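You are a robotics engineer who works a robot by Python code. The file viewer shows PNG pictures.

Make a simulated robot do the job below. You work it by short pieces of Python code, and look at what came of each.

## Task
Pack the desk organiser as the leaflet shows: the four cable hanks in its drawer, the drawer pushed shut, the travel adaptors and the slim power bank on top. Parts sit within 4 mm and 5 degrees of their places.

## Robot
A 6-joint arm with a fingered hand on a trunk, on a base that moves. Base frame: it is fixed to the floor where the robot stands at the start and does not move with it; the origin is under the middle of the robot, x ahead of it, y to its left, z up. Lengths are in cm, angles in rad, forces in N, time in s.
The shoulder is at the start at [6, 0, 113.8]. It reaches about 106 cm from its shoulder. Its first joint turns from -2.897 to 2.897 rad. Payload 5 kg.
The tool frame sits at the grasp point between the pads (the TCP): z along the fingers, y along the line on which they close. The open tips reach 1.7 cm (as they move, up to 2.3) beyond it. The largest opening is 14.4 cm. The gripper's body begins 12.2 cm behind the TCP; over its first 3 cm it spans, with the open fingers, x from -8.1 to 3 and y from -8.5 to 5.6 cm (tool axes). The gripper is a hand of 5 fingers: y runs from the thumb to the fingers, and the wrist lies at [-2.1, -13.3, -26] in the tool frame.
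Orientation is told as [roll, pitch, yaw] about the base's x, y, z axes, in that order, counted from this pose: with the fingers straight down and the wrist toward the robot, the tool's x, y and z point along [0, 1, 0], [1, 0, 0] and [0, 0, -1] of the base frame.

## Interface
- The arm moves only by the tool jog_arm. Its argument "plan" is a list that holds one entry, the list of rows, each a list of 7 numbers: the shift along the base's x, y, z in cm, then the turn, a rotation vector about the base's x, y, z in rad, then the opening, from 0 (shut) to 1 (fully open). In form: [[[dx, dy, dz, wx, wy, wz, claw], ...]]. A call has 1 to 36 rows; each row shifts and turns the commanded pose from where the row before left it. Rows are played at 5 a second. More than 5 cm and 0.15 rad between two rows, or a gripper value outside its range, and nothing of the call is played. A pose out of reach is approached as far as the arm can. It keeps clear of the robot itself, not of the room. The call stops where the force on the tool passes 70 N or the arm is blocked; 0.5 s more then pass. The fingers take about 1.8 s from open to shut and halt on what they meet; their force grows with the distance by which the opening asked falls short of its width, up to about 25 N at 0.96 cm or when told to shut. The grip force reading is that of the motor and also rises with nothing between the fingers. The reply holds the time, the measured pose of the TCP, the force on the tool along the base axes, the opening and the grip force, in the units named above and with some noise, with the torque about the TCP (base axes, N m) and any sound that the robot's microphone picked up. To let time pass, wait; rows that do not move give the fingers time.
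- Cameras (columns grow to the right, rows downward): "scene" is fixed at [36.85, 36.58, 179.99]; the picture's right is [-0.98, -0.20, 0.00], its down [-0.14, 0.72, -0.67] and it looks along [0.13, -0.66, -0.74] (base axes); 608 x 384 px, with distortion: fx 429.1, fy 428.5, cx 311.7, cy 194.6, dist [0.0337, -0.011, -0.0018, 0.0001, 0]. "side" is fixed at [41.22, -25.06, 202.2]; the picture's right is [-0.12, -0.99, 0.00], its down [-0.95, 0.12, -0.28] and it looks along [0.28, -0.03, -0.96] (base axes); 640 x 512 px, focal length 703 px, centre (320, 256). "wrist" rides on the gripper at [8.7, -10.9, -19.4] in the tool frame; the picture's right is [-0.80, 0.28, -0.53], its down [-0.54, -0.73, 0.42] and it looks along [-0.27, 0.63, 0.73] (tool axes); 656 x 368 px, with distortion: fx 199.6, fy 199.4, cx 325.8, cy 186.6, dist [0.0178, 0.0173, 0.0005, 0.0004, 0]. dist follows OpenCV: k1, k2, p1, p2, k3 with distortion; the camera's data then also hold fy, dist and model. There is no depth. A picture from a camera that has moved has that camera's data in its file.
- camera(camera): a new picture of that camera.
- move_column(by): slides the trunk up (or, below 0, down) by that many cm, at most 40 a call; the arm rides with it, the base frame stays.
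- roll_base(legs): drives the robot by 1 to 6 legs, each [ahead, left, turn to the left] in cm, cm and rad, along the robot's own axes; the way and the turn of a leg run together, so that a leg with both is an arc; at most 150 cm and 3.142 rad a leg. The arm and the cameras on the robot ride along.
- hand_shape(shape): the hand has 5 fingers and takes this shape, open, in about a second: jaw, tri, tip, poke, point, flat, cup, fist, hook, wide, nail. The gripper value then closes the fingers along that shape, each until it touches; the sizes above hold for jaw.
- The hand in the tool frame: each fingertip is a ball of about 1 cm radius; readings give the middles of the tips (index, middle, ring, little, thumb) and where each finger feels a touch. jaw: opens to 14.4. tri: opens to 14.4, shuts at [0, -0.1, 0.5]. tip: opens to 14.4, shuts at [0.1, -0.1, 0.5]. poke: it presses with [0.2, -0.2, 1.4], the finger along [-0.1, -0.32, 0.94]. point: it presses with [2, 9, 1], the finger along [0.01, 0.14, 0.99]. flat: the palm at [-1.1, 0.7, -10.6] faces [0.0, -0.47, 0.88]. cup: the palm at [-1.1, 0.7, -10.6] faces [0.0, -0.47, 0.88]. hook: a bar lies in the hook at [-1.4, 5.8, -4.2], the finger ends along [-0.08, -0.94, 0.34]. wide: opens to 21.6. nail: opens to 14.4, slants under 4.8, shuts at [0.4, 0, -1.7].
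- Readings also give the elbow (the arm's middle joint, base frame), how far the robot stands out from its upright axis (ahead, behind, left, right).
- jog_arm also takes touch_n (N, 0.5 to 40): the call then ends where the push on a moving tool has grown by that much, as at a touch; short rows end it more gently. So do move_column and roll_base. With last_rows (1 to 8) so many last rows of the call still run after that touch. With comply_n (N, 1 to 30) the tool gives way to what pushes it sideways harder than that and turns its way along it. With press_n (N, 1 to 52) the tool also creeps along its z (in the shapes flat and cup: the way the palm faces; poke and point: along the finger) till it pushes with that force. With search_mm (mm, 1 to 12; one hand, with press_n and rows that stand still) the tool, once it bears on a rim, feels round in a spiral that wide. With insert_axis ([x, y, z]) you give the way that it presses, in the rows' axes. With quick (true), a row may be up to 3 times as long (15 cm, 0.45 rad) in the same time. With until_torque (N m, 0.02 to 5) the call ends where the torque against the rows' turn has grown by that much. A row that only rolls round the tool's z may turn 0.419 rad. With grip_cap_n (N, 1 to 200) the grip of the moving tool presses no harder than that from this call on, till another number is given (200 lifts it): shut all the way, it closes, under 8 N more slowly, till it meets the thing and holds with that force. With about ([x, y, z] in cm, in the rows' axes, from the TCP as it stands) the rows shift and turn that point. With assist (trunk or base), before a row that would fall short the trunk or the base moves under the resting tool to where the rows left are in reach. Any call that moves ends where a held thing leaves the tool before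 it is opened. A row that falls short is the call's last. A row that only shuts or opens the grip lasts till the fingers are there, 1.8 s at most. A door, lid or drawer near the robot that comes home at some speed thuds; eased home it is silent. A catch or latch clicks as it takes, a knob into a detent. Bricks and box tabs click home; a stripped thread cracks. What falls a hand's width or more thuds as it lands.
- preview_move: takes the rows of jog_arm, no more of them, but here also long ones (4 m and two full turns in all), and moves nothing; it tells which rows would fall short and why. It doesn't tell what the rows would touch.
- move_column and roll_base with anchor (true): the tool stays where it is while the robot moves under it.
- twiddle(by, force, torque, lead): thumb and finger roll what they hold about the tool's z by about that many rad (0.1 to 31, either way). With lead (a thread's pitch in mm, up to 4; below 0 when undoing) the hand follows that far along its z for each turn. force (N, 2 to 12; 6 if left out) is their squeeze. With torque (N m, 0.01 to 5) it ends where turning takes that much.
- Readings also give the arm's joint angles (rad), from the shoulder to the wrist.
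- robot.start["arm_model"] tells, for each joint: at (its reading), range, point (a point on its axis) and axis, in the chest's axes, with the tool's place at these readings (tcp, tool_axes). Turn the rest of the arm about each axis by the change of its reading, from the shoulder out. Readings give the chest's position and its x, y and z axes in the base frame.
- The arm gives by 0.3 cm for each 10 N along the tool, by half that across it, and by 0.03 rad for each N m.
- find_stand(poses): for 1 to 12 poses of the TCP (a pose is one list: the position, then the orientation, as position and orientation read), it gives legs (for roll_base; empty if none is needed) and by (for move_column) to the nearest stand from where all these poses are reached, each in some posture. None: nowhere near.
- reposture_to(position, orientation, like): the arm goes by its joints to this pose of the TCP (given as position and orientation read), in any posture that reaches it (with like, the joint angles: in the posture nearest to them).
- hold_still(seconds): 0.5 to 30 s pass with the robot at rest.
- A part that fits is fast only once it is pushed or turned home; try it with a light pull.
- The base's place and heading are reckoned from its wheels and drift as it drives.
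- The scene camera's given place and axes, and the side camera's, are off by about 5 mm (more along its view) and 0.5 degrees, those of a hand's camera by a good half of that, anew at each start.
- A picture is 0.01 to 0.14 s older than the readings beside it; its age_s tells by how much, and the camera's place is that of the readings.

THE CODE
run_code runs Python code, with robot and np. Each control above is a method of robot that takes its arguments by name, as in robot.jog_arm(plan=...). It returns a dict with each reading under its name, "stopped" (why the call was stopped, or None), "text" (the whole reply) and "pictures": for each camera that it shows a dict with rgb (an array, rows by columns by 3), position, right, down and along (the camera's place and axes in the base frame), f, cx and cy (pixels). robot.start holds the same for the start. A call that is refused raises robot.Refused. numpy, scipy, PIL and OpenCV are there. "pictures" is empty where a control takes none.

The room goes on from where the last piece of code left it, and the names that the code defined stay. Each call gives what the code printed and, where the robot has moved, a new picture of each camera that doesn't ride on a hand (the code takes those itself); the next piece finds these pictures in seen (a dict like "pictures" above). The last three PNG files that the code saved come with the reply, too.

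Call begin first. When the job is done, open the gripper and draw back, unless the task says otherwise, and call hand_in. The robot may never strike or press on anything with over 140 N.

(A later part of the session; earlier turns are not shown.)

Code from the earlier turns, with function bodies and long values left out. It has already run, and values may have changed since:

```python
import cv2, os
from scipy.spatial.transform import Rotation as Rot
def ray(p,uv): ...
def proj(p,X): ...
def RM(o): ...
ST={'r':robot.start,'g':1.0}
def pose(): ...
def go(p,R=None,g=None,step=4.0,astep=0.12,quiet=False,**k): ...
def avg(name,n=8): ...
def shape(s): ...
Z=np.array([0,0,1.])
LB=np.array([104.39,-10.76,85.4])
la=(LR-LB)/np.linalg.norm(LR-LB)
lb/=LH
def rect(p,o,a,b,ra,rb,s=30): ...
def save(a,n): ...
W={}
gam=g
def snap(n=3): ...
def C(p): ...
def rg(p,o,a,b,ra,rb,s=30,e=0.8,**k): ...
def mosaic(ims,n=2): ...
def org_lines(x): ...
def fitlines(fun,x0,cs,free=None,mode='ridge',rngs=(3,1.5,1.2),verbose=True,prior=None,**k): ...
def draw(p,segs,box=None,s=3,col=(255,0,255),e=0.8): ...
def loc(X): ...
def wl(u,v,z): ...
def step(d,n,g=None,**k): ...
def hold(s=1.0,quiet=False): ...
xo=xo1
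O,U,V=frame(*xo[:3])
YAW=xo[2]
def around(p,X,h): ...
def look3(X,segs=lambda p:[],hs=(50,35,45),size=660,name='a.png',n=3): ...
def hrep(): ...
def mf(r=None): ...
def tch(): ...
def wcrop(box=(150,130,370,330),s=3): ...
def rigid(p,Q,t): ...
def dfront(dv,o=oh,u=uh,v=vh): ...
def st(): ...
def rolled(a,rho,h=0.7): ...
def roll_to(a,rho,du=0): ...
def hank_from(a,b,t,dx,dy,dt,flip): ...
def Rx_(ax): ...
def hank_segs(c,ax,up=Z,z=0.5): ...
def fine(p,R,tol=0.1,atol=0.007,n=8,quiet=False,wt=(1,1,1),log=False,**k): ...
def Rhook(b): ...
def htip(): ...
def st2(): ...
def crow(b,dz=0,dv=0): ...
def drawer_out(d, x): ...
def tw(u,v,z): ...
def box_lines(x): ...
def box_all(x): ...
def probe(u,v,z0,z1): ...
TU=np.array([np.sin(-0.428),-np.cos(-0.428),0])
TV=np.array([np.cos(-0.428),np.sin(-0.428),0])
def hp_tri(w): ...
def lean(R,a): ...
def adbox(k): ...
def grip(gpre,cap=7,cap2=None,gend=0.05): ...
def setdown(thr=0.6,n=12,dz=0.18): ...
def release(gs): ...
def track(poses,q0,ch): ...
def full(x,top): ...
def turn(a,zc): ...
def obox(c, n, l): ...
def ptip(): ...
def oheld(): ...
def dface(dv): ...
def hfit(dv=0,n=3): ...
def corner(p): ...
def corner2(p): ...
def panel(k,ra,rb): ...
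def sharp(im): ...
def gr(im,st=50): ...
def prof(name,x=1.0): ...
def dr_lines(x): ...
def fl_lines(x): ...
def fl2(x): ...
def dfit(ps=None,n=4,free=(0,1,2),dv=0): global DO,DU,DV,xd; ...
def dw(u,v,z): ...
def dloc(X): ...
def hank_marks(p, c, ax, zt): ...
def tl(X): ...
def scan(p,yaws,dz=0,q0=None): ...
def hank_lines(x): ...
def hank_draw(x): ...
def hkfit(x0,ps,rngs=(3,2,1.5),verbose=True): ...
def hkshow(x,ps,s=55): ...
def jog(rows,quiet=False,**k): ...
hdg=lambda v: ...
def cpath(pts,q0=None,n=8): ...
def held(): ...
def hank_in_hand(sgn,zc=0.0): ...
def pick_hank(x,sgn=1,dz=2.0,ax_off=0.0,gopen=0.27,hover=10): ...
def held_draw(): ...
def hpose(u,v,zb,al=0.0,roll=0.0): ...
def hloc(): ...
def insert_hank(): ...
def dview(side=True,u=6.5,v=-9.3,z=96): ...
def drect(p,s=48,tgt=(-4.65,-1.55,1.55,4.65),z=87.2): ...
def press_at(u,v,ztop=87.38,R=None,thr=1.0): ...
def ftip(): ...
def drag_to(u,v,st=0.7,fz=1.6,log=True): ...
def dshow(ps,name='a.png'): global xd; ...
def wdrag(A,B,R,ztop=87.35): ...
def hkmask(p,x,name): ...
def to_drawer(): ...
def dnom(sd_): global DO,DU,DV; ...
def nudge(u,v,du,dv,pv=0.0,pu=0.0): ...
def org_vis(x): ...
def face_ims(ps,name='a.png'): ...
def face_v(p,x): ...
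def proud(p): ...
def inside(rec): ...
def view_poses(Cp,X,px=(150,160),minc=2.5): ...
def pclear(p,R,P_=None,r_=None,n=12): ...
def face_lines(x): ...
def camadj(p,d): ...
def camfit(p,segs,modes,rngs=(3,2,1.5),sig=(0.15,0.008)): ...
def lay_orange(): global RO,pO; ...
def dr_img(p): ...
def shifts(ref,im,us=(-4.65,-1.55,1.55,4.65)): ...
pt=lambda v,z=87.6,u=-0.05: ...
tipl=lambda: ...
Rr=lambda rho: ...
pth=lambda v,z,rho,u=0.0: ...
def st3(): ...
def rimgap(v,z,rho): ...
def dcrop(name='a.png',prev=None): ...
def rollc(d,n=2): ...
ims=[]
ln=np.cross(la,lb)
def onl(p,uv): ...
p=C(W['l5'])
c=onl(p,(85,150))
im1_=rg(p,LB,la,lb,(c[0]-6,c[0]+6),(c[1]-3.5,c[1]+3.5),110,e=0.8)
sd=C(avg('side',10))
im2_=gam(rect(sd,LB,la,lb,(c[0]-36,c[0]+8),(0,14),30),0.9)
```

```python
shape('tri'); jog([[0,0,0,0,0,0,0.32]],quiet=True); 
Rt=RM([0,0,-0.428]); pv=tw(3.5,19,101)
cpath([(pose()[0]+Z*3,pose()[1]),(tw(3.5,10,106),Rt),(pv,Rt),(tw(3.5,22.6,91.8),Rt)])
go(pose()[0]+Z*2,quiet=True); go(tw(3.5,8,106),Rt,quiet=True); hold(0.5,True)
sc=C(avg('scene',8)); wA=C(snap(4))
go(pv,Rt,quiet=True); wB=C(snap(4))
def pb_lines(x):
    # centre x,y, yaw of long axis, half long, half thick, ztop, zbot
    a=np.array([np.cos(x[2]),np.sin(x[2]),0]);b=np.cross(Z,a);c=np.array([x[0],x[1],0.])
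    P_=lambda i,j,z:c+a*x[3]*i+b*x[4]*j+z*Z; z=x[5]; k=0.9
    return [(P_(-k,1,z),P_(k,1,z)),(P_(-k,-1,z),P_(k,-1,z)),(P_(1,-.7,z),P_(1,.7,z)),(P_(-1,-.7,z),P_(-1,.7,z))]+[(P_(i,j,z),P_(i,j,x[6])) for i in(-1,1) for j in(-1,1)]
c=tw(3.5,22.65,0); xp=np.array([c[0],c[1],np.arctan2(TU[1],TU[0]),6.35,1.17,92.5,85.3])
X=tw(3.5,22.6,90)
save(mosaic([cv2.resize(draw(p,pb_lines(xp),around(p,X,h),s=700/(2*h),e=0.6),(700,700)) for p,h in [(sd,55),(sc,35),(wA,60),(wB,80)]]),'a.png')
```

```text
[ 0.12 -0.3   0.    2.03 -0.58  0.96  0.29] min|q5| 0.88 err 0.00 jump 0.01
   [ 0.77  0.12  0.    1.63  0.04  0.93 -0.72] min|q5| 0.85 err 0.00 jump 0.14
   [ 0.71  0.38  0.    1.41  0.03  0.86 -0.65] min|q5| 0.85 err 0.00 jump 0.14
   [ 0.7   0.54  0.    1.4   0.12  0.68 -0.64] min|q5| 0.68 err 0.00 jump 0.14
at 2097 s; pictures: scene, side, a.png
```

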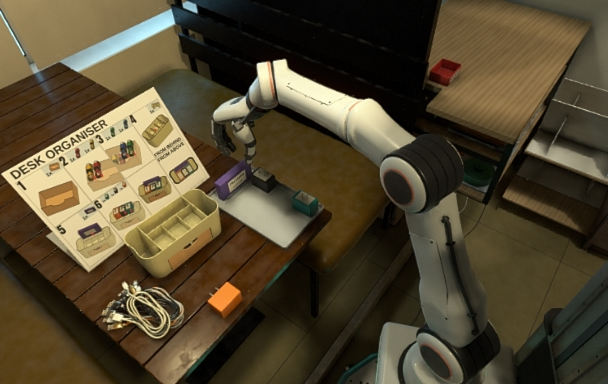

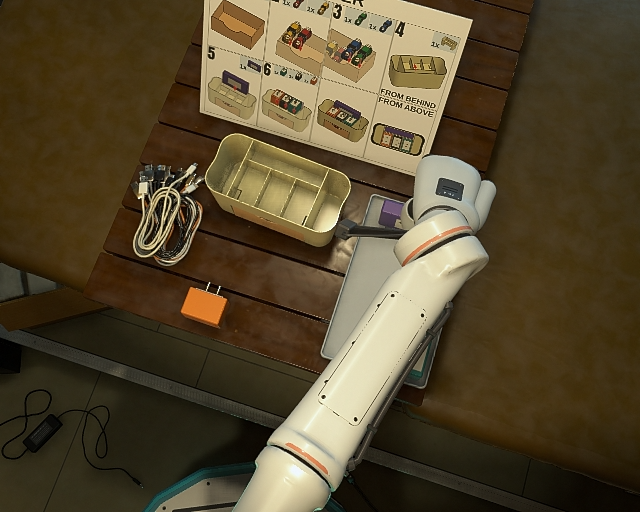

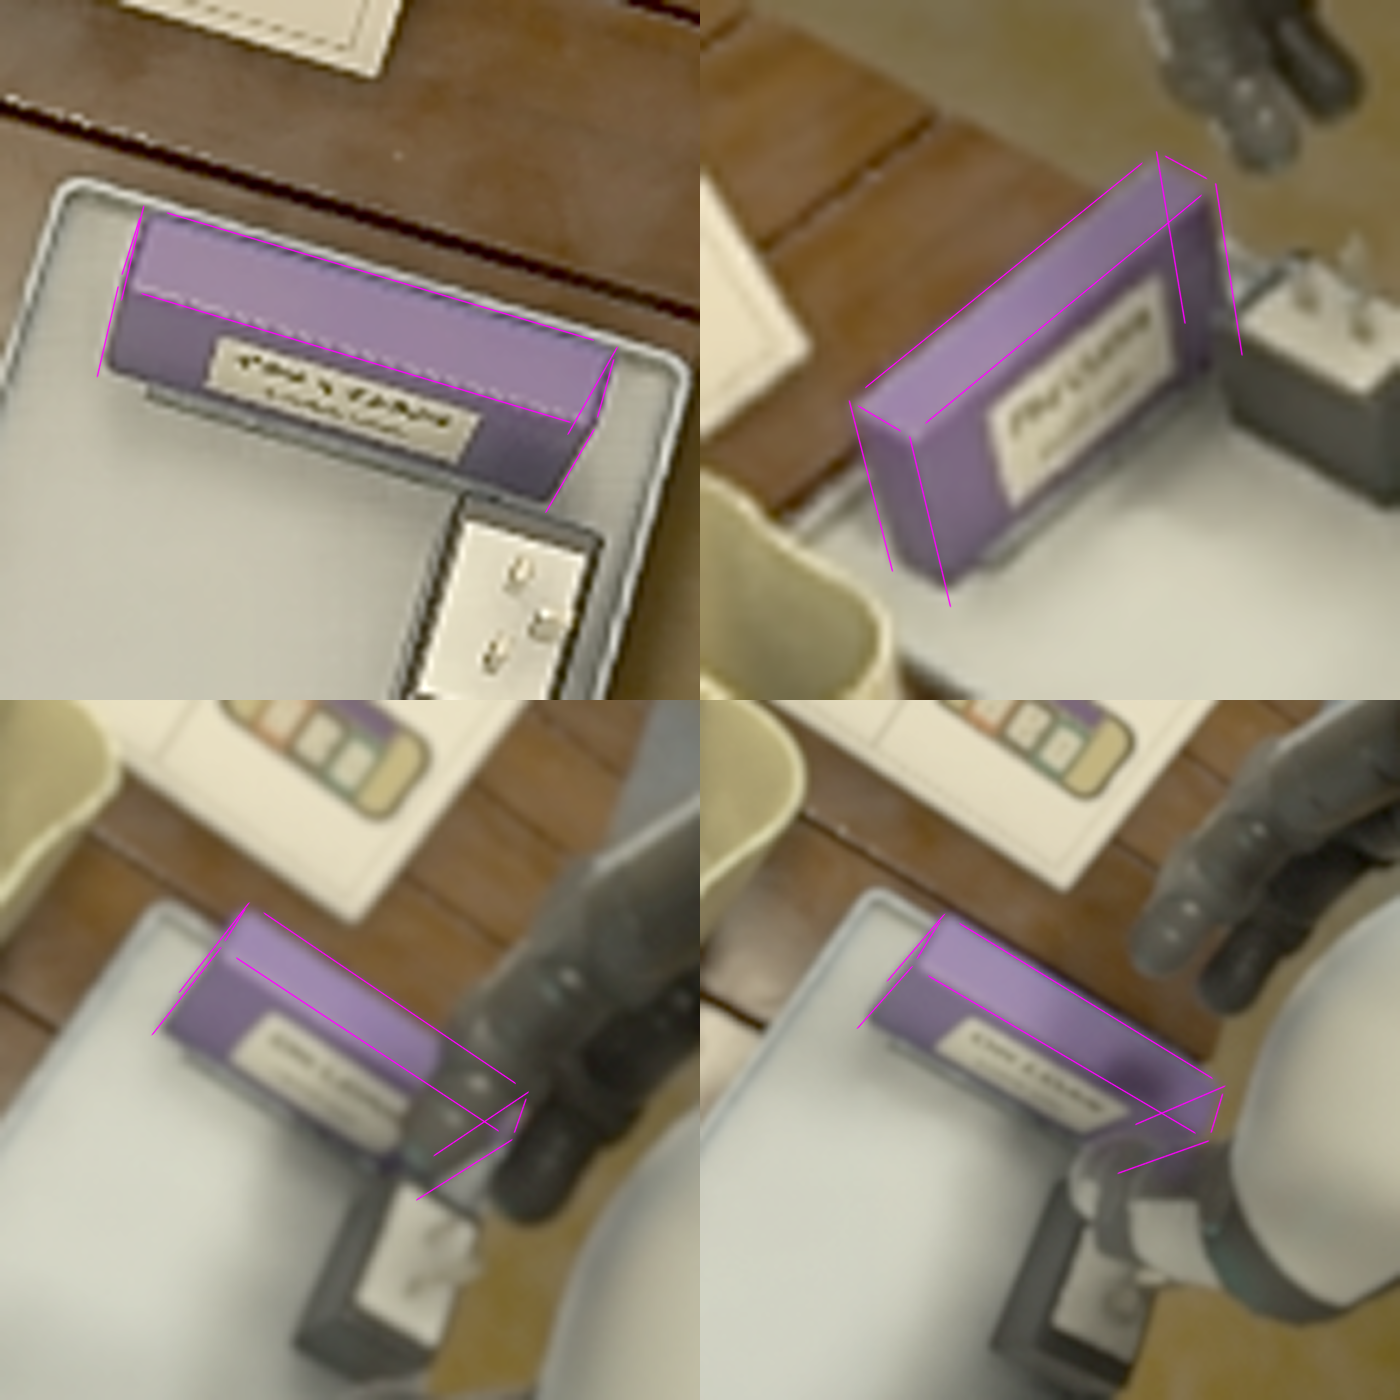

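```python
def pb_vis(x):
    L=pb_lines(x); a=np.array([np.cos(x[2]),np.sin(x[2]),0]);b=np.cross(Z,a);c=np.array([x[0],x[1],0.])
    P_=lambda i,j,z:c+a*x[3]*i+b*x[4]*j+z*Z
    return [L[0],L[1],L[2],L[3],(P_(-1,-1,x[5]-0.8),P_(-1,-1,x[6]+1))]
print(np.cross(Z,TU)@TV)
xp2=fitlines(pb_vis,xp,[sd,sc,wB],free=[0,1,2,3,4,5],mode='edge',rngs=(2,1.5,1.2))
print(tl([xp2[0],xp2[1],0]),xp2[2]-xp[2])
xp3=xp2.copy(); xp3[6]=85.9
cP=np.array([xp2[0],xp2[1],0]); aP=np.array([np.cos(xp2[2]),np.sin(xp2[2]),0]); bP=np.cross(Z,aP)
save(np.vstack([np.hstack([rg(p,cP-bP*xp2[4],aP,Z,(-8,8),(84,94),44) for p in pp]) for pp in [(sd,sc),(wA,wB)]]),'a.png')
```

```text
1.0
fit [78.475, -45.914, -1.996, 6.372, 1.307, 92.02, 85.3] [(59, 0.09), (57, 0.18), (19, 0.63)]
[ 3.58 23.    0.  ] 0.0027431066290590778
at 2097 s; pictures: a.png
```

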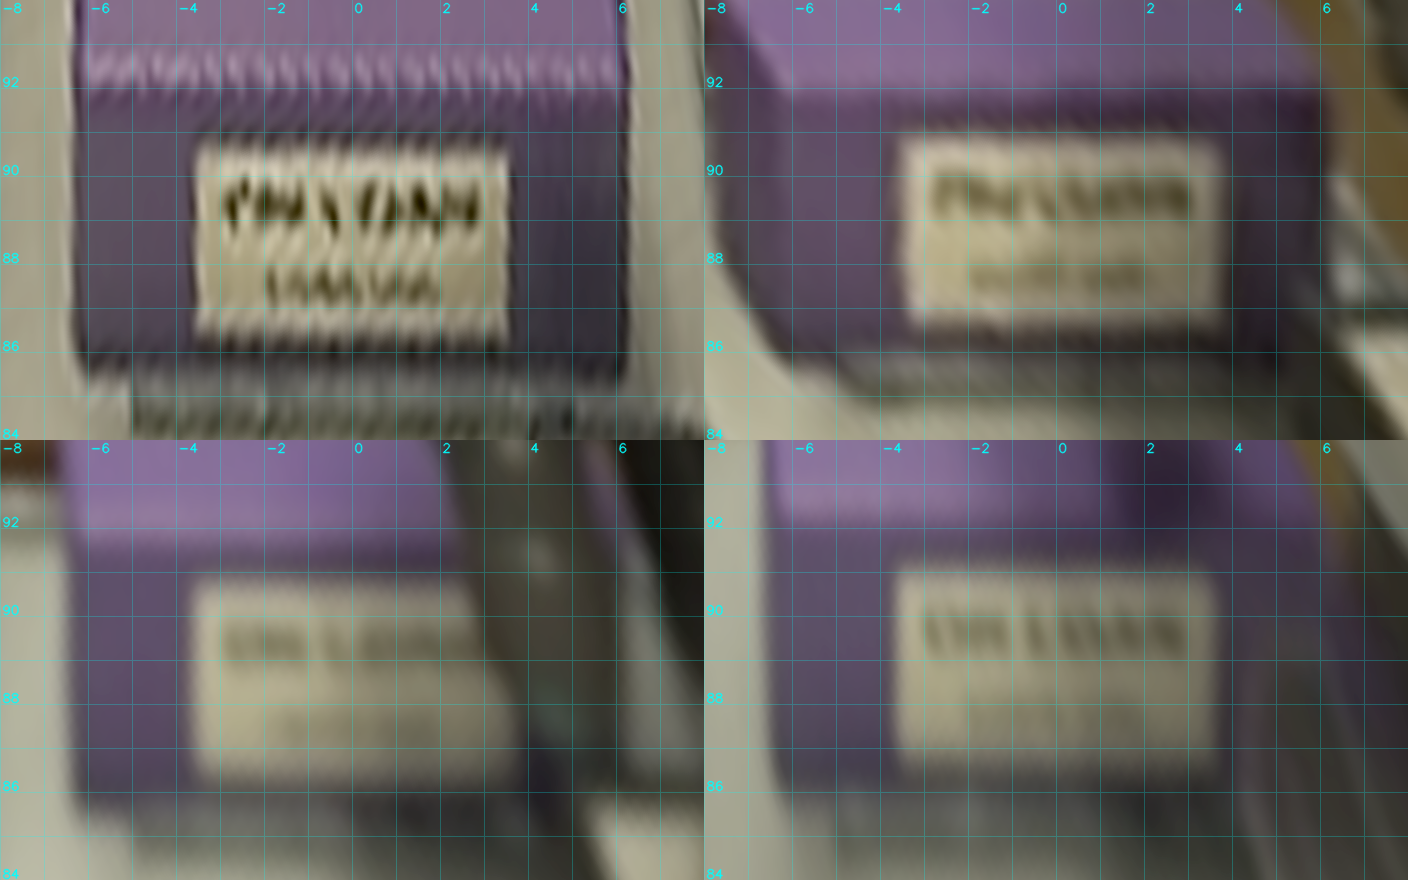

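```python
Rt=RM([0,0,-0.426]); pg=tw(3.5,22.95,91.65)
jog([[0,0,0,0,0,0,0.33]],quiet=True)
go(pg+Z*6,Rt,step=2,quiet=True); fine(pg+Z*3.5,Rt,tol=0.15,n=3); hold(1,True); F0=mf()
go(pg,Rt,step=0.7,quiet=True); fine(pg,Rt); hold(1,True); print(mf()-F0,tch(),ST['r']['width'],np.array(ST['r']['fingertips']))
ps=look3(tw(3.5,23,91),lambda p:pb_lines(xp2),hs=(70,35,55))
```

```text
fine: err [ 0.04 -0.07 -0.08] [0.001, -0.003, 0.001] it 1
fine: err [ 0.03 -0.05  0.01] [0.001, -0.002, 0.003] it 0
[-0.29 -0.02 -0.19] None 4.89 [[ 1.21  3.33  0.66]
 [-1.25  3.43  0.52]
 [-3.46 -0.97 -7.98]
 [-5.04 -1.2  -8.82]
 [ 0.   -3.44  0.43]]
at 2104 s; pictures: scene, side, a.png
```

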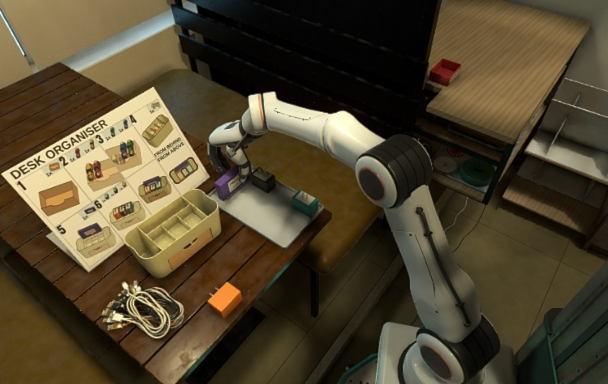

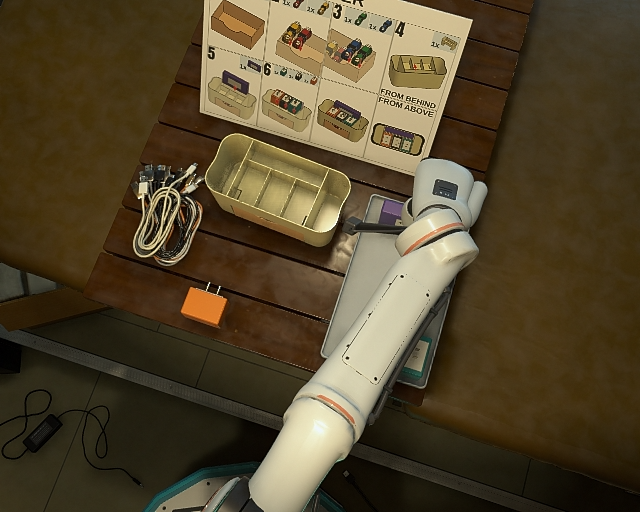

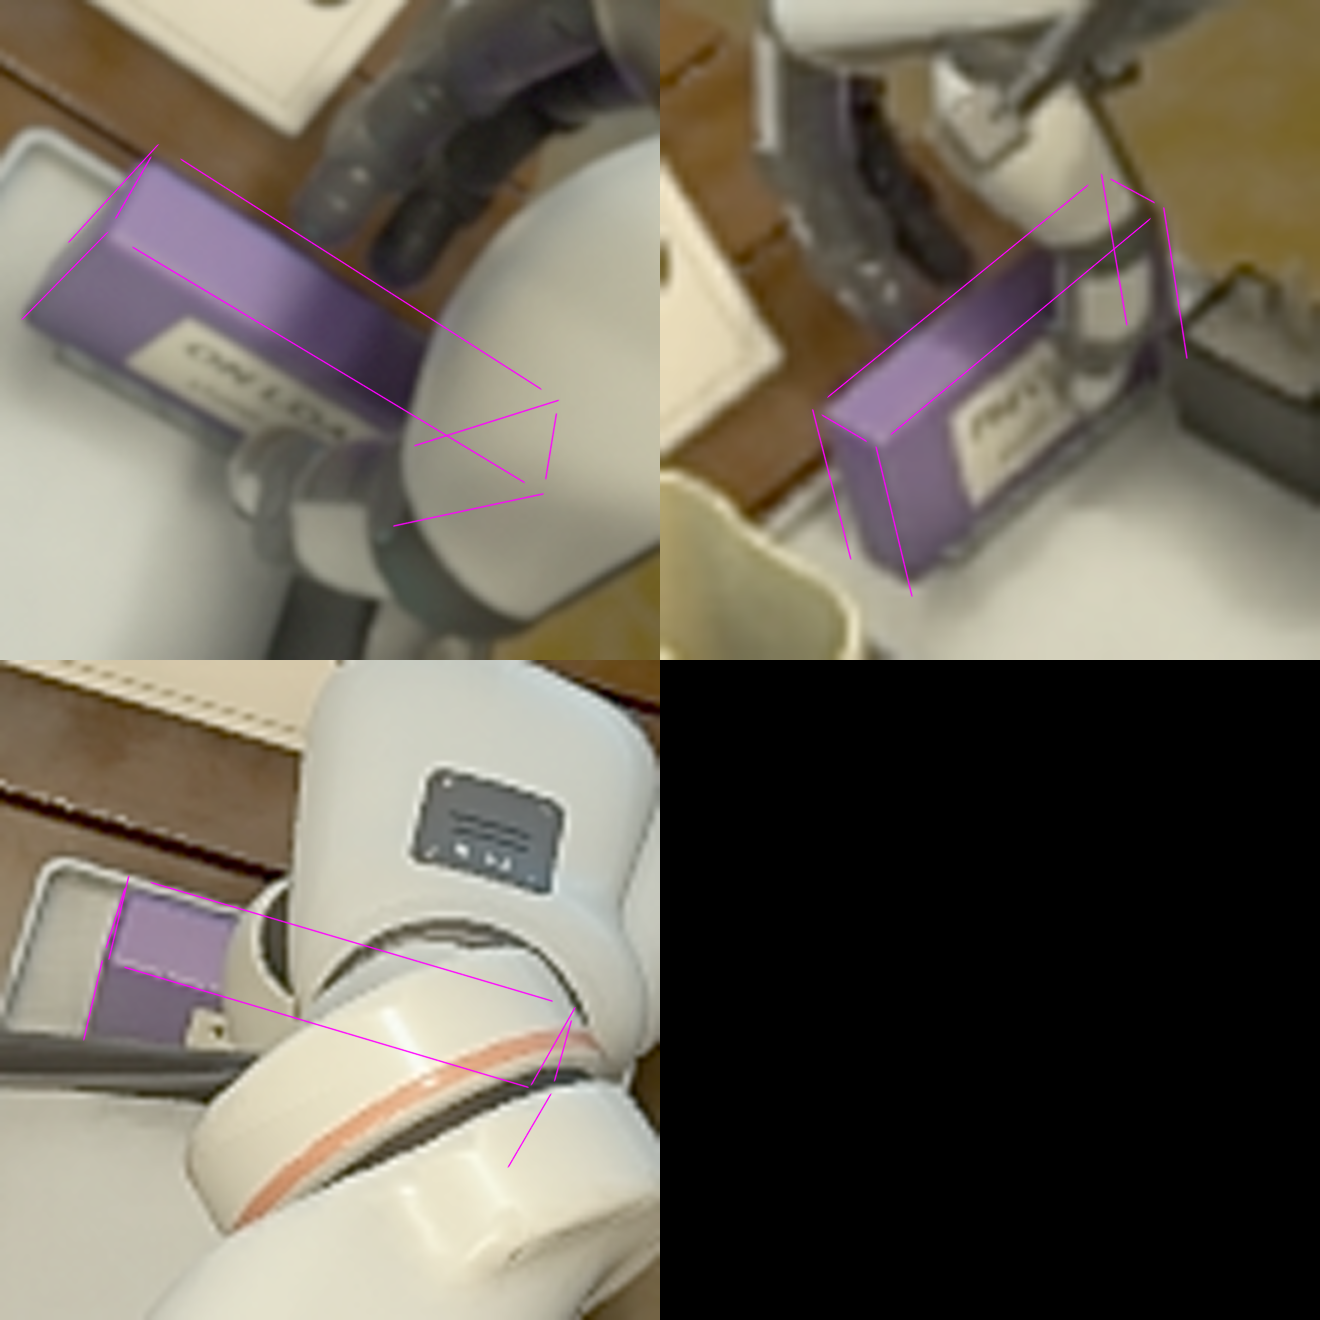

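```python
pg=tw(3.48,22.85,91.65); fine(pg,Rt,n=4); hold(1,True); F0=mf()
grip(0.22,7,18); hold(1,True); print(mf()-F0, np.array(ST['r']['fingertips'])); pG,RG=pose(); wG=C(snap(4))
step(Z*1.0,4,quiet=True); hold(1.5,True); print(mf()-F0,ST['r']['width'],tch()); 
step(Z*2.0,4,quiet=True); hold(1.5,True); print(mf()-F0,ST['r']['width'],tch()); 
xp2=np.array([*tw(3.5,22.85,0)[:2],xp2[2],6.33,1.18,92.15,85.3])
def pb_box(c,Rb,h=(6.33,1.18,3.42)):
    P_=lambda i,j,k:c+Rb@(np.array([i,j,k])*h); out=[]
    for a,b in [(1,1),(1,-1),(-1,1),(-1,-1)]: out+=[(P_(-1,a,b),P_(1,a,b)),(P_(a,-1,b),P_(a,1,b)),(P_(a,b,-1),P_(a,b,1))]
    return out
PBc=RG.T@(tw(3.5,22.85,88.73)-pG); PBR=RG.T@np.array([aP,bP,Z]).T; print(PBc)
pbh=lambda p=None: pb_box(pose()[0]+pose()[1]@PBc,pose()[1]@PBR)
ps=look3(pose()[0]-Z*2,pbh,hs=(70,35,55))
```

```text
fine: err [-0.07 -0.04 -0.02] [0.001, -0.002, 0.003] it 1
grip w 1.87 gf 17.9 touch: [[1.11, 1.08, 0.64], [-1.18, 1.05, 0.56], -, -, [0.01, -1.38, 0.38]]
[-0.27  0.78 -0.15] [[ 1.2   1.92  0.66]
 [-1.13  1.88  0.63]
 [-3.52 -0.58 -9.25]
 [-5.33 -0.82 -9.97]
 [ 0.05 -2.05  0.37]]
[ 0.14 -0.15 -3.09] 1.81 touch: [[1.11, 1.08, 0.61], [-1.15, 1.15, 0.54], -, -, [-0.09, -1.3, 0.39]]
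[ 0.15 -0.39 -3.23] 1.81 touch: [[1.22, 1.1, 0.58], [-1.21, 1.15, 0.51], -, -, [0.04, -1.27, 0.38]]
[0.07 0.13 2.8 ]
at 2119 s; pictures: scene, side, a.png
```

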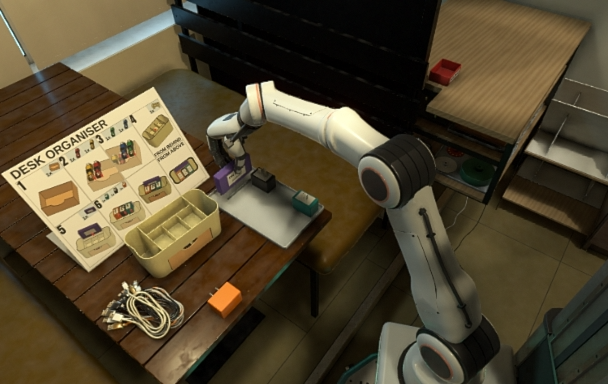

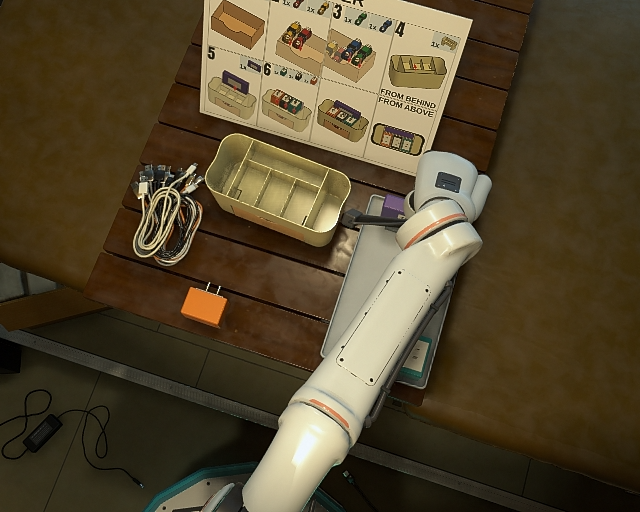

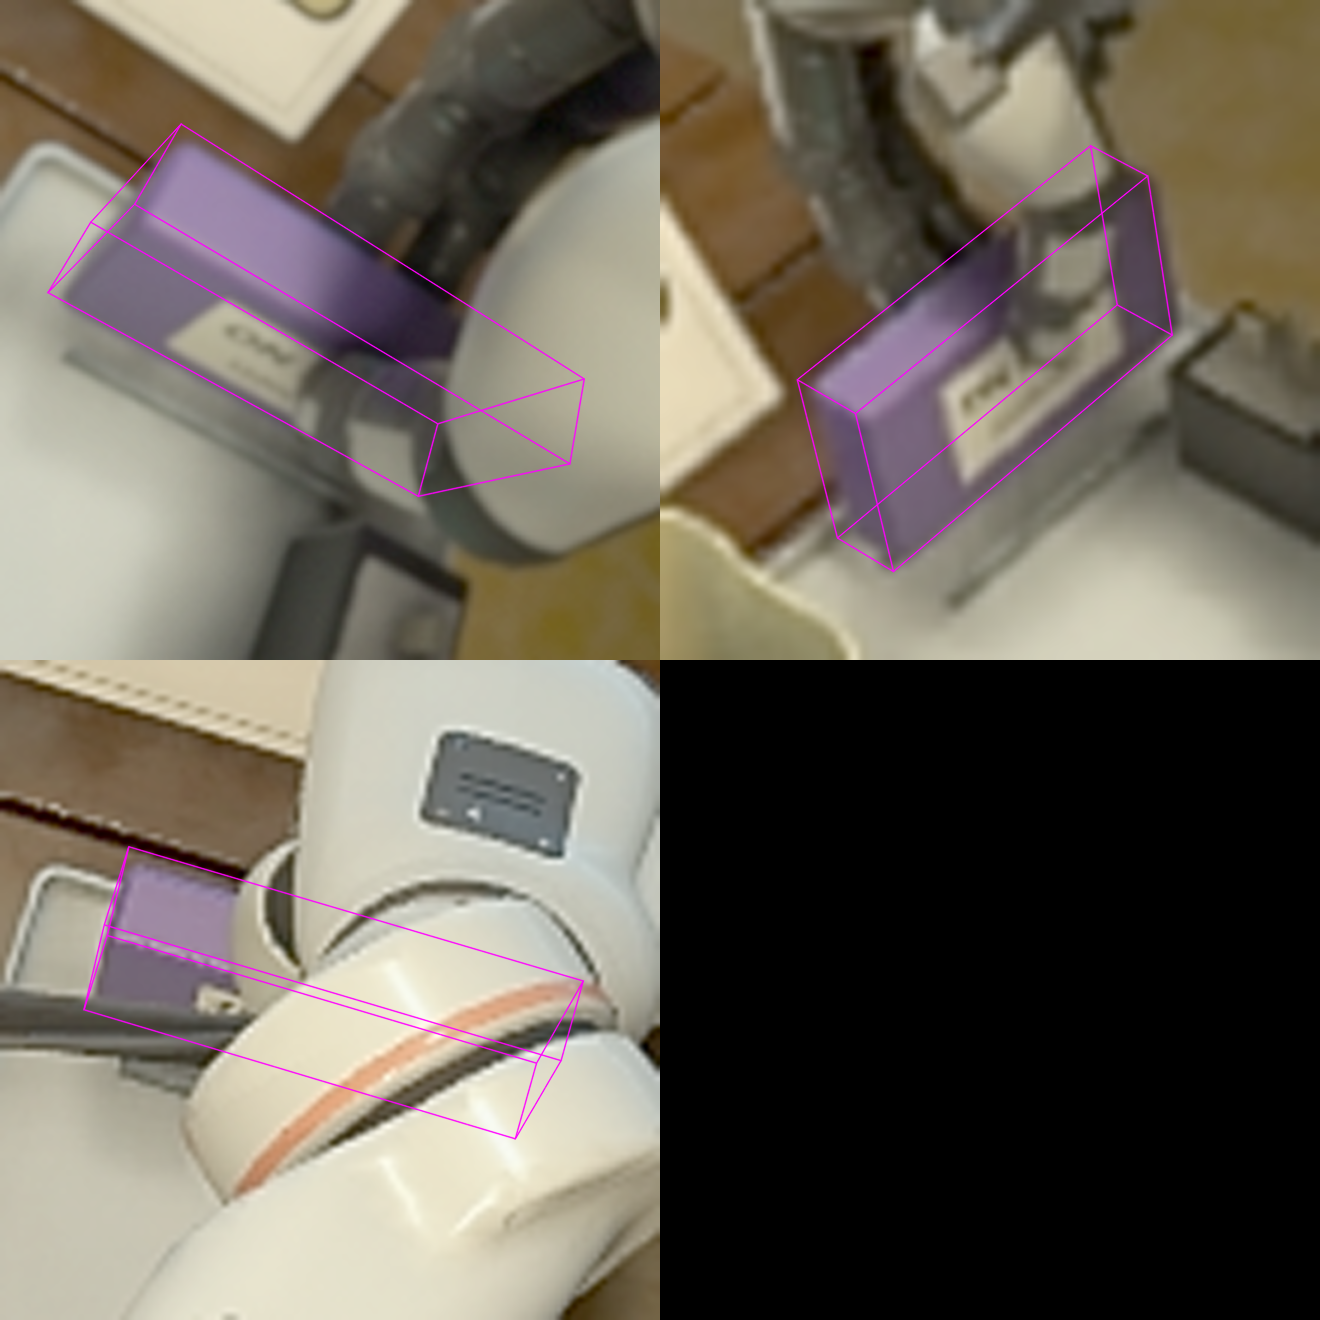

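```python
PBc=np.array([0.0,-0.1,2.85])
Rh=np.array([U,V,Z]).T
def pb_tcp(c,Rb=None):
    R=(Rh if Rb is None else Rb)@PBR.T; return c-R@PBc,R
p1,R1=pb_tcp(wl(0,9.1,90.6+3.42+5.6))
cpath([(np.r_[pose()[0][:2],p1[2]+1],pose()[1]),(p1+Z,R1),(p1-Z*5.6,R1)])
go(np.r_[pose()[0][:2],p1[2]+1],step=1.5,quiet=True); go(p1+Z,R1,step=1.5,astep=0.03,quiet=True); fine(p1,R1); hold(1,True); print(mf()-F0,tch())
pbh=lambda p=None: pb_box(pose()[0]+pose()[1]@PBc,pose()[1]@PBR,(6.33,1.1,3.42))
ps=look3(wl(-2,9,97),lambda p:pbh()+org_lines(xo),hs=(80,45,60),n=8)
```

```text
[ 0.69  0.49  0.    1.19 -0.06  0.99 -0.61] min|q5| 0.78 err 0.00 jump 0.03
   [ 0.29  0.47  0.    1.21 -0.45  0.98  0.05] min|q5| 0.78 err 0.00 jump 0.09
   [ 0.29  0.49  0.    1.34 -0.43  0.8   0.15] min|q5| 0.78 err 0.00 jump 0.09
fine: err [ 0.01 -0.02 -0.06] [0.002, -0.004, -0.001] it 2
[ 0.06 -0.16 -3.06] touch: [[1.32, 1.25, 0.62], [-1.13, 1.25, 0.6], -, -, [0.01, -1.38, 0.31]]
at 2128 s; pictures: scene, side, a.png
```

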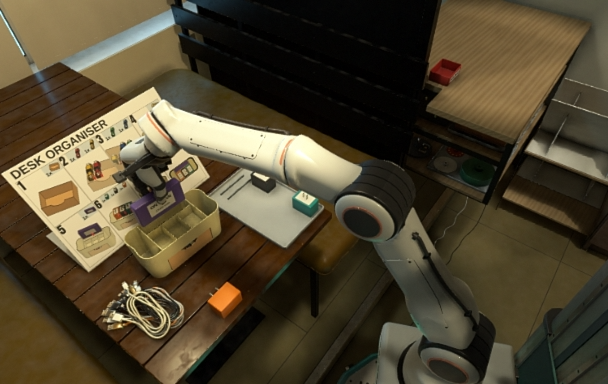

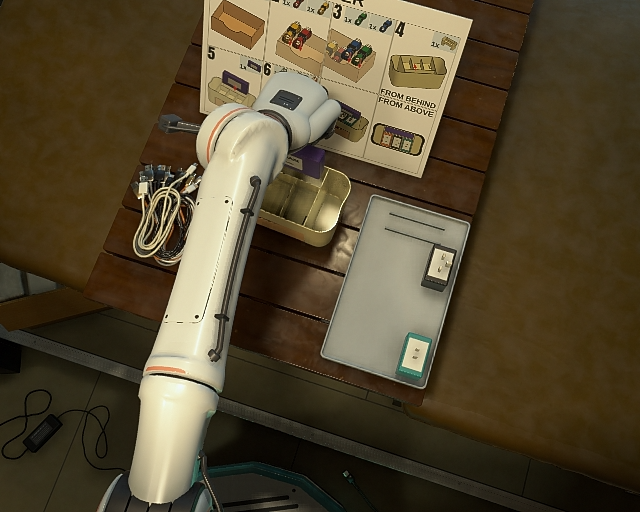

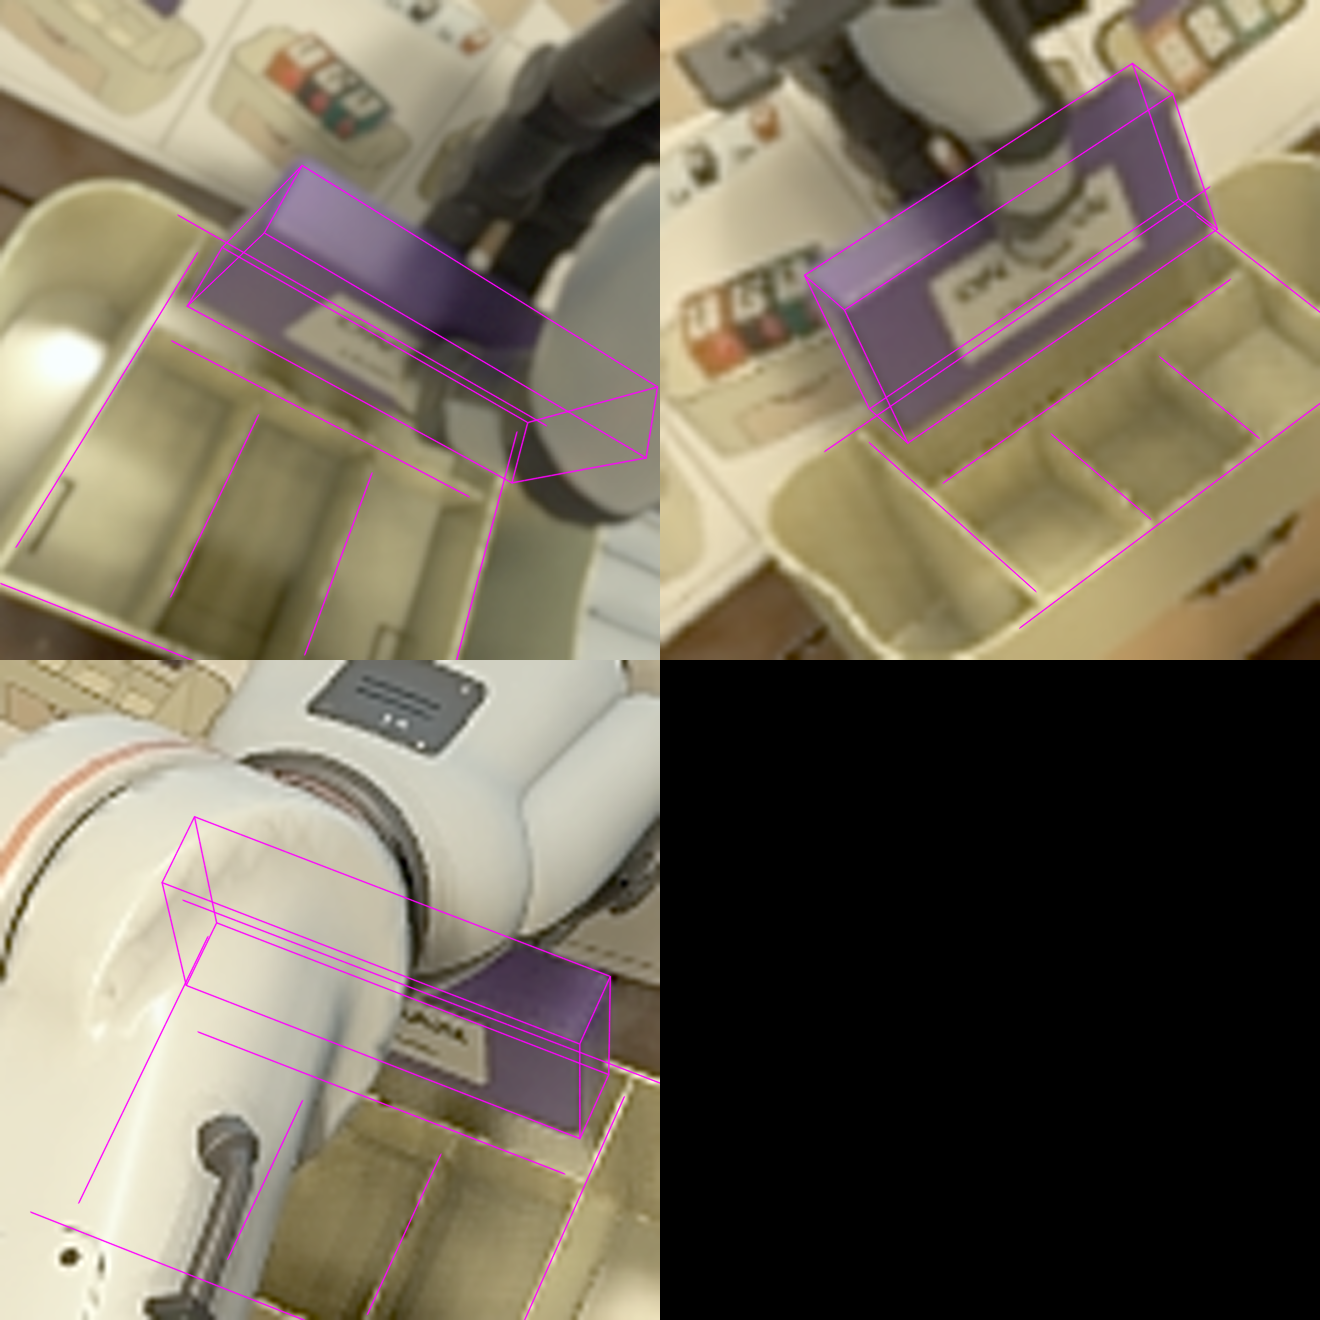

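```python
hold(1,True); Fh=mf()
def descend(p_end,R,dz=0.5,thr=1.2,log=True):
    for i in range(40):
        p,_=pose()
        if p[2]-p_end[2]<0.08: return True
        t=np.r_[p_end[:2],max(p_end[2],p[2]-dz)]; d=t-p; d[:2]*=0.5
        w=Rot.from_matrix(R@pose()[1].T).as_rotvec(); w=w*0.5*(np.linalg.norm(w)>0.006)
        jog([[*(d/2),*(w/2),ST['g']]]*2,quiet=True); hold(0.6,True); f=mf()-Fh
        if log: print((pose()[0]-p_end)@np.array([U,V,Z]).T,f.round(1))
        if np.abs(f).max()>thr: return False
pe,Re=pb_tcp(wl(0.03,9.12,90.6+3.42))
print(descend(pe+Z*1.0,Re))
ps=look3(wl(-2,9,95),lambda p:pbh()+org_lines(xo),hs=(80,45,60),n=6)
```

```text
[-0.13 -0.01  4.02] [-0.3 -0.2  0. ]
[ 0.01 -0.06  3.55] [-0.2 -0.3 -0.1]
[ 0.08 -0.05  3.13] [-0.2  0.2  0. ]
[0.01 0.07 2.6 ] [-0.1 -0.4 -0.1]
[-0.07 -0.01  2.07] [-0.2  0.4 -0.4]
[0.02 0.05 1.68] [-0.7 -0.2  0.2]
[0.05 0.02 1.17] [-0.  -0.1  0.1]
[0.1  0.01 0.57] [ 0.1 -0.3  0.2]
[ 0.08 -0.16  0.22] [-0.3 -0.4  0. ]
[-0.07  0.05 -0.12] [-0.3  0.2  0.4]
True
at 2143 s; pictures: scene, side, a.png
```

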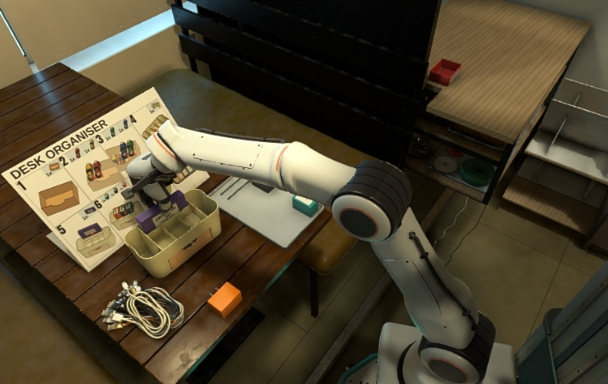

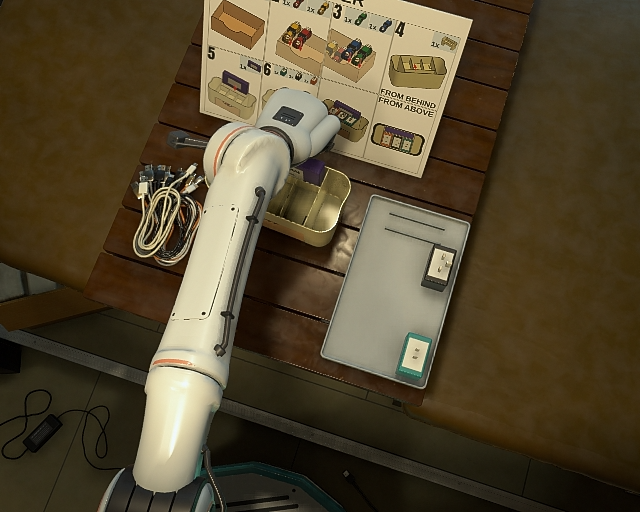

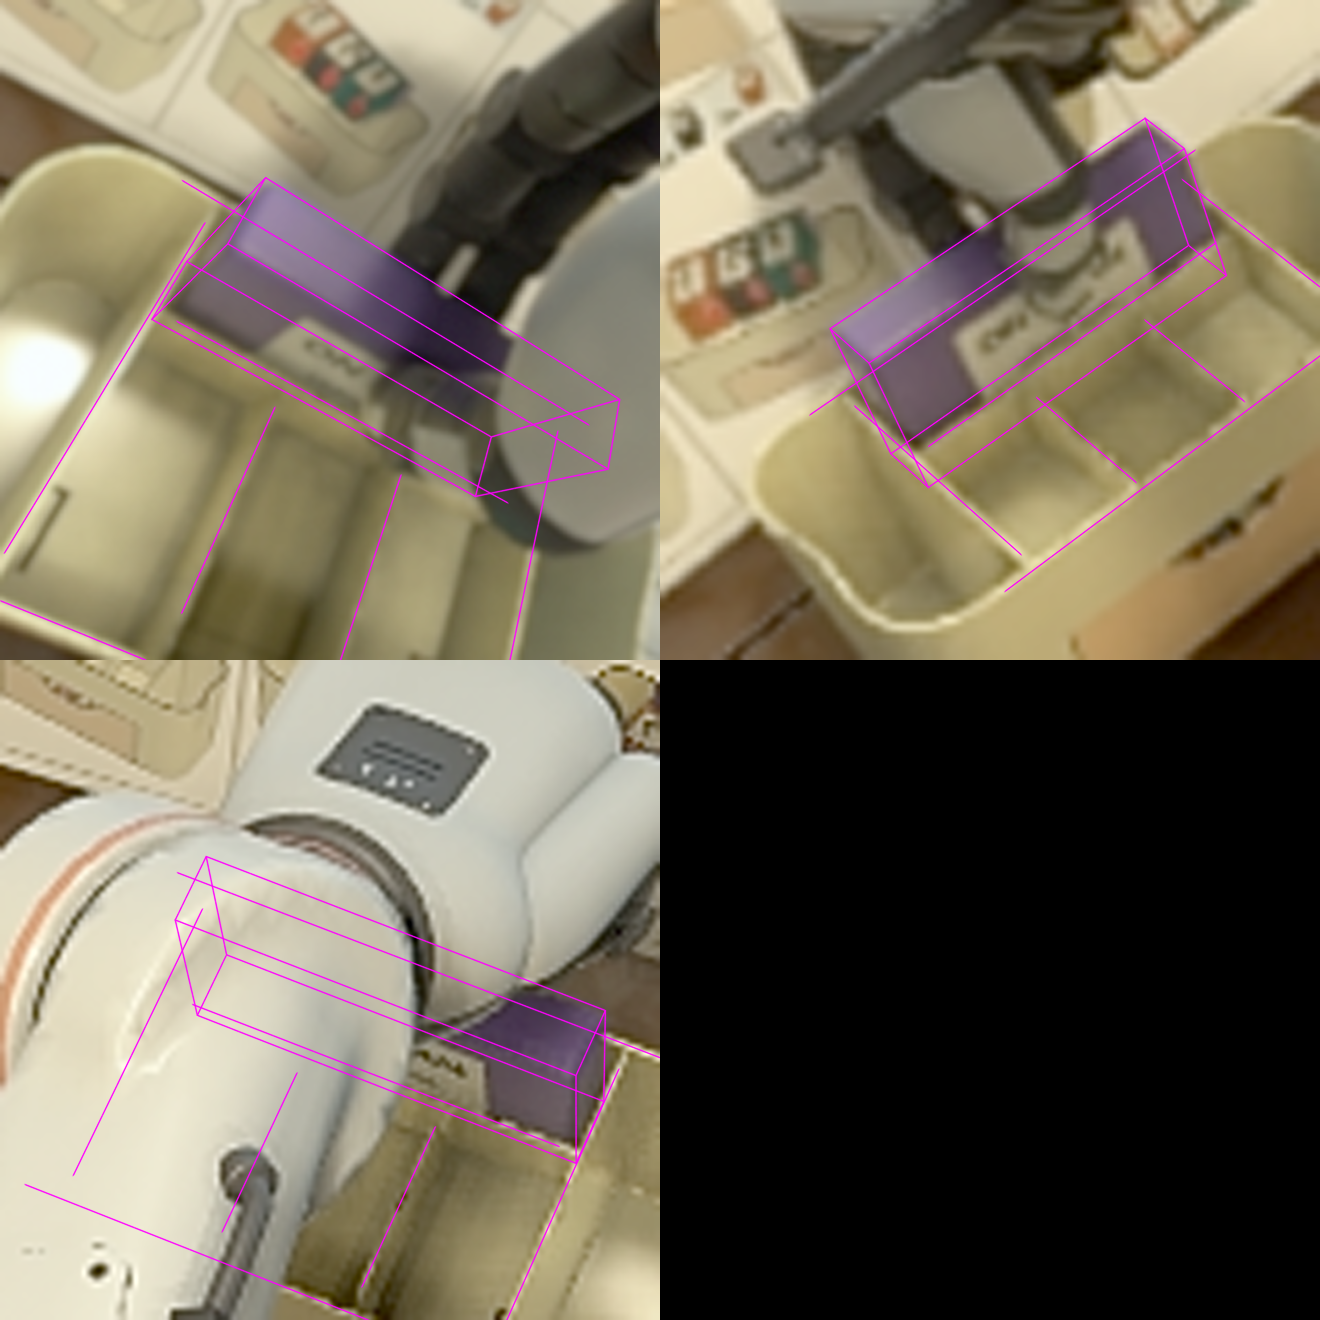

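```python
print(descend(pe-Z*0.6,Re,dz=0.2,thr=2.0)); print(tch(), loc(pose()[0]+pose()[1]@PBc), ST['r']['torque'] if 'torque' in ST['r'] else '')
ps=look3(wl(-2,9,95),lambda p:pbh()+org_lines(xo),hs=(80,45,60),n=6)
```

```text
[-0.16  0.04  1.3 ] [-0.2 -0.2 -0.2]
[0.01 0.04 1.14] [-0.4 -0.1  0.4]
[-0.03 -0.02  0.9 ] [ 0.2 -0.2 -0.2]
[ 0.17 -0.03  0.77] [-0.5  0.3  2.1]
False
touch: [[1.23, 1.21, 0.59], [-1.15, 1.08, 0.43], -, -, [-0.01, -1.25, 0.42]] [ 0.19  9.1  94.19]
at 2149 s; pictures: scene, side, a.png
```

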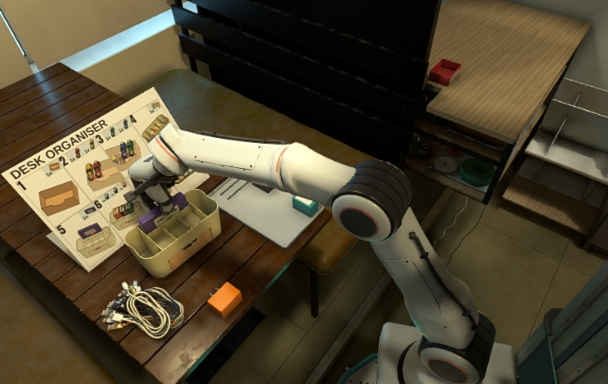

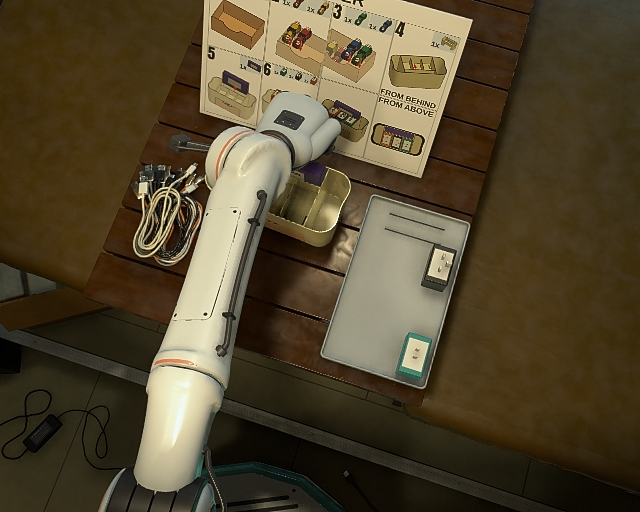

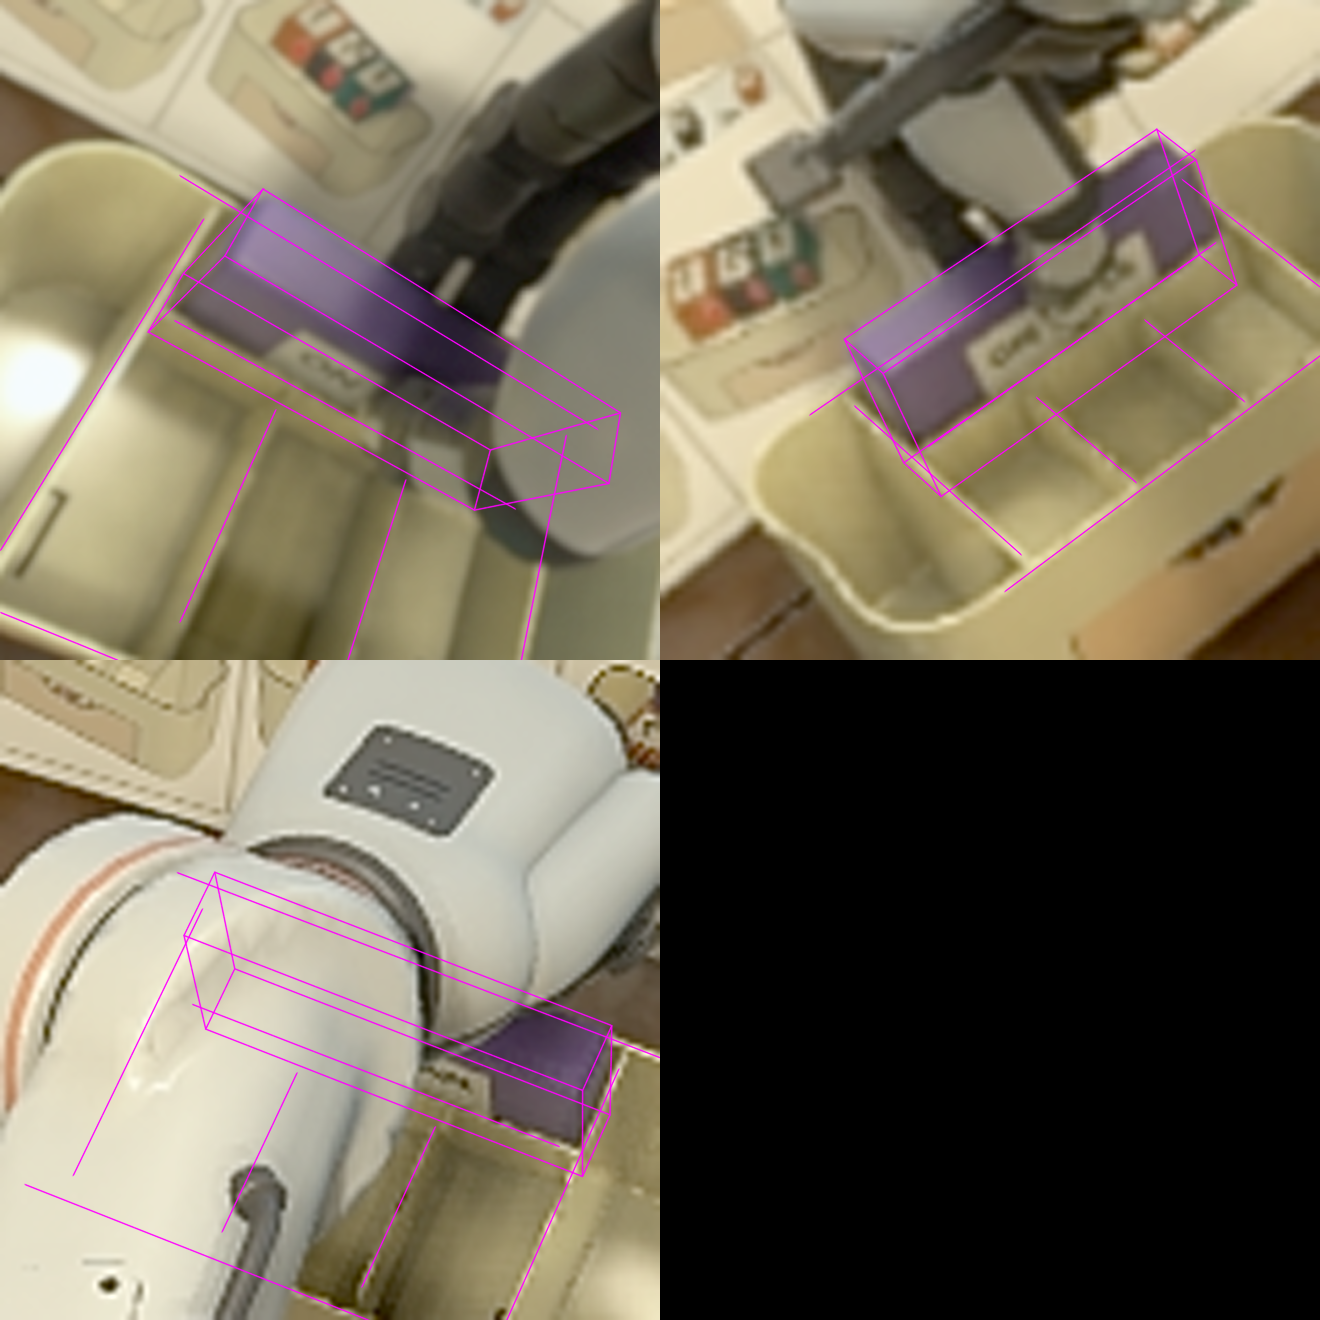

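```python
step(-Z*0.05-U*0.05,1,quiet=True); hold(0.8,True); print(mf()-Fh, loc(pose()[0]+pose()[1]@PBc))
jog([[0,0,0,0,0,0,0.05]]*3,grip_cap_n=5,quiet=True); hold(0.8,True); print(mf()-Fh,ST['r']['width'],ST['r']['grip_force'])
release([0.16,0.2,0.26,0.32]); print(mf()-Fh)
step(Z*6,6,quiet=True); go(wl(0,-4,106),RM([0,0,YAW]),quiet=True); wP=C(snap(4)); go(tw(3,5,106),Rt,quiet=True); hold(0.5,True)
print(hfit(n=6)); sd=C(avg('side',10)); sc=C(avg('scene',10)); print(proud(sd),face_v(sd,xo))
pbn=lambda p=None: pb_box(wl(0,9.15,94.15),np.array([U,V,Z]).T,(6.33,1.1,3.42))
X=wl(0,6,94)
save(mosaic([cv2.resize(draw(p,pbn()+org_lines(xo),around(p,X,h),s=700/(2*h),e=0.6),(700,700)) for p,h in [(sd,60),(sc,45),(wP,80)]]),'a.png')
```

```text
[ 0.61 -0.43  3.08] [ 0.09  9.25 94.04]
[0.32 0.27 3.32] 1.99 4.9
released 4.27 None
[ 0.38 -0.39  2.78]
housing moved du -0.00 dv -0.01 dyaw 0.000
([np.float64(0.38), np.float64(0.32)], np.float64(-0.14)) [np.float64(0.24), np.float64(0.36)]
at 2163 s; pictures: scene, side, a.png
```

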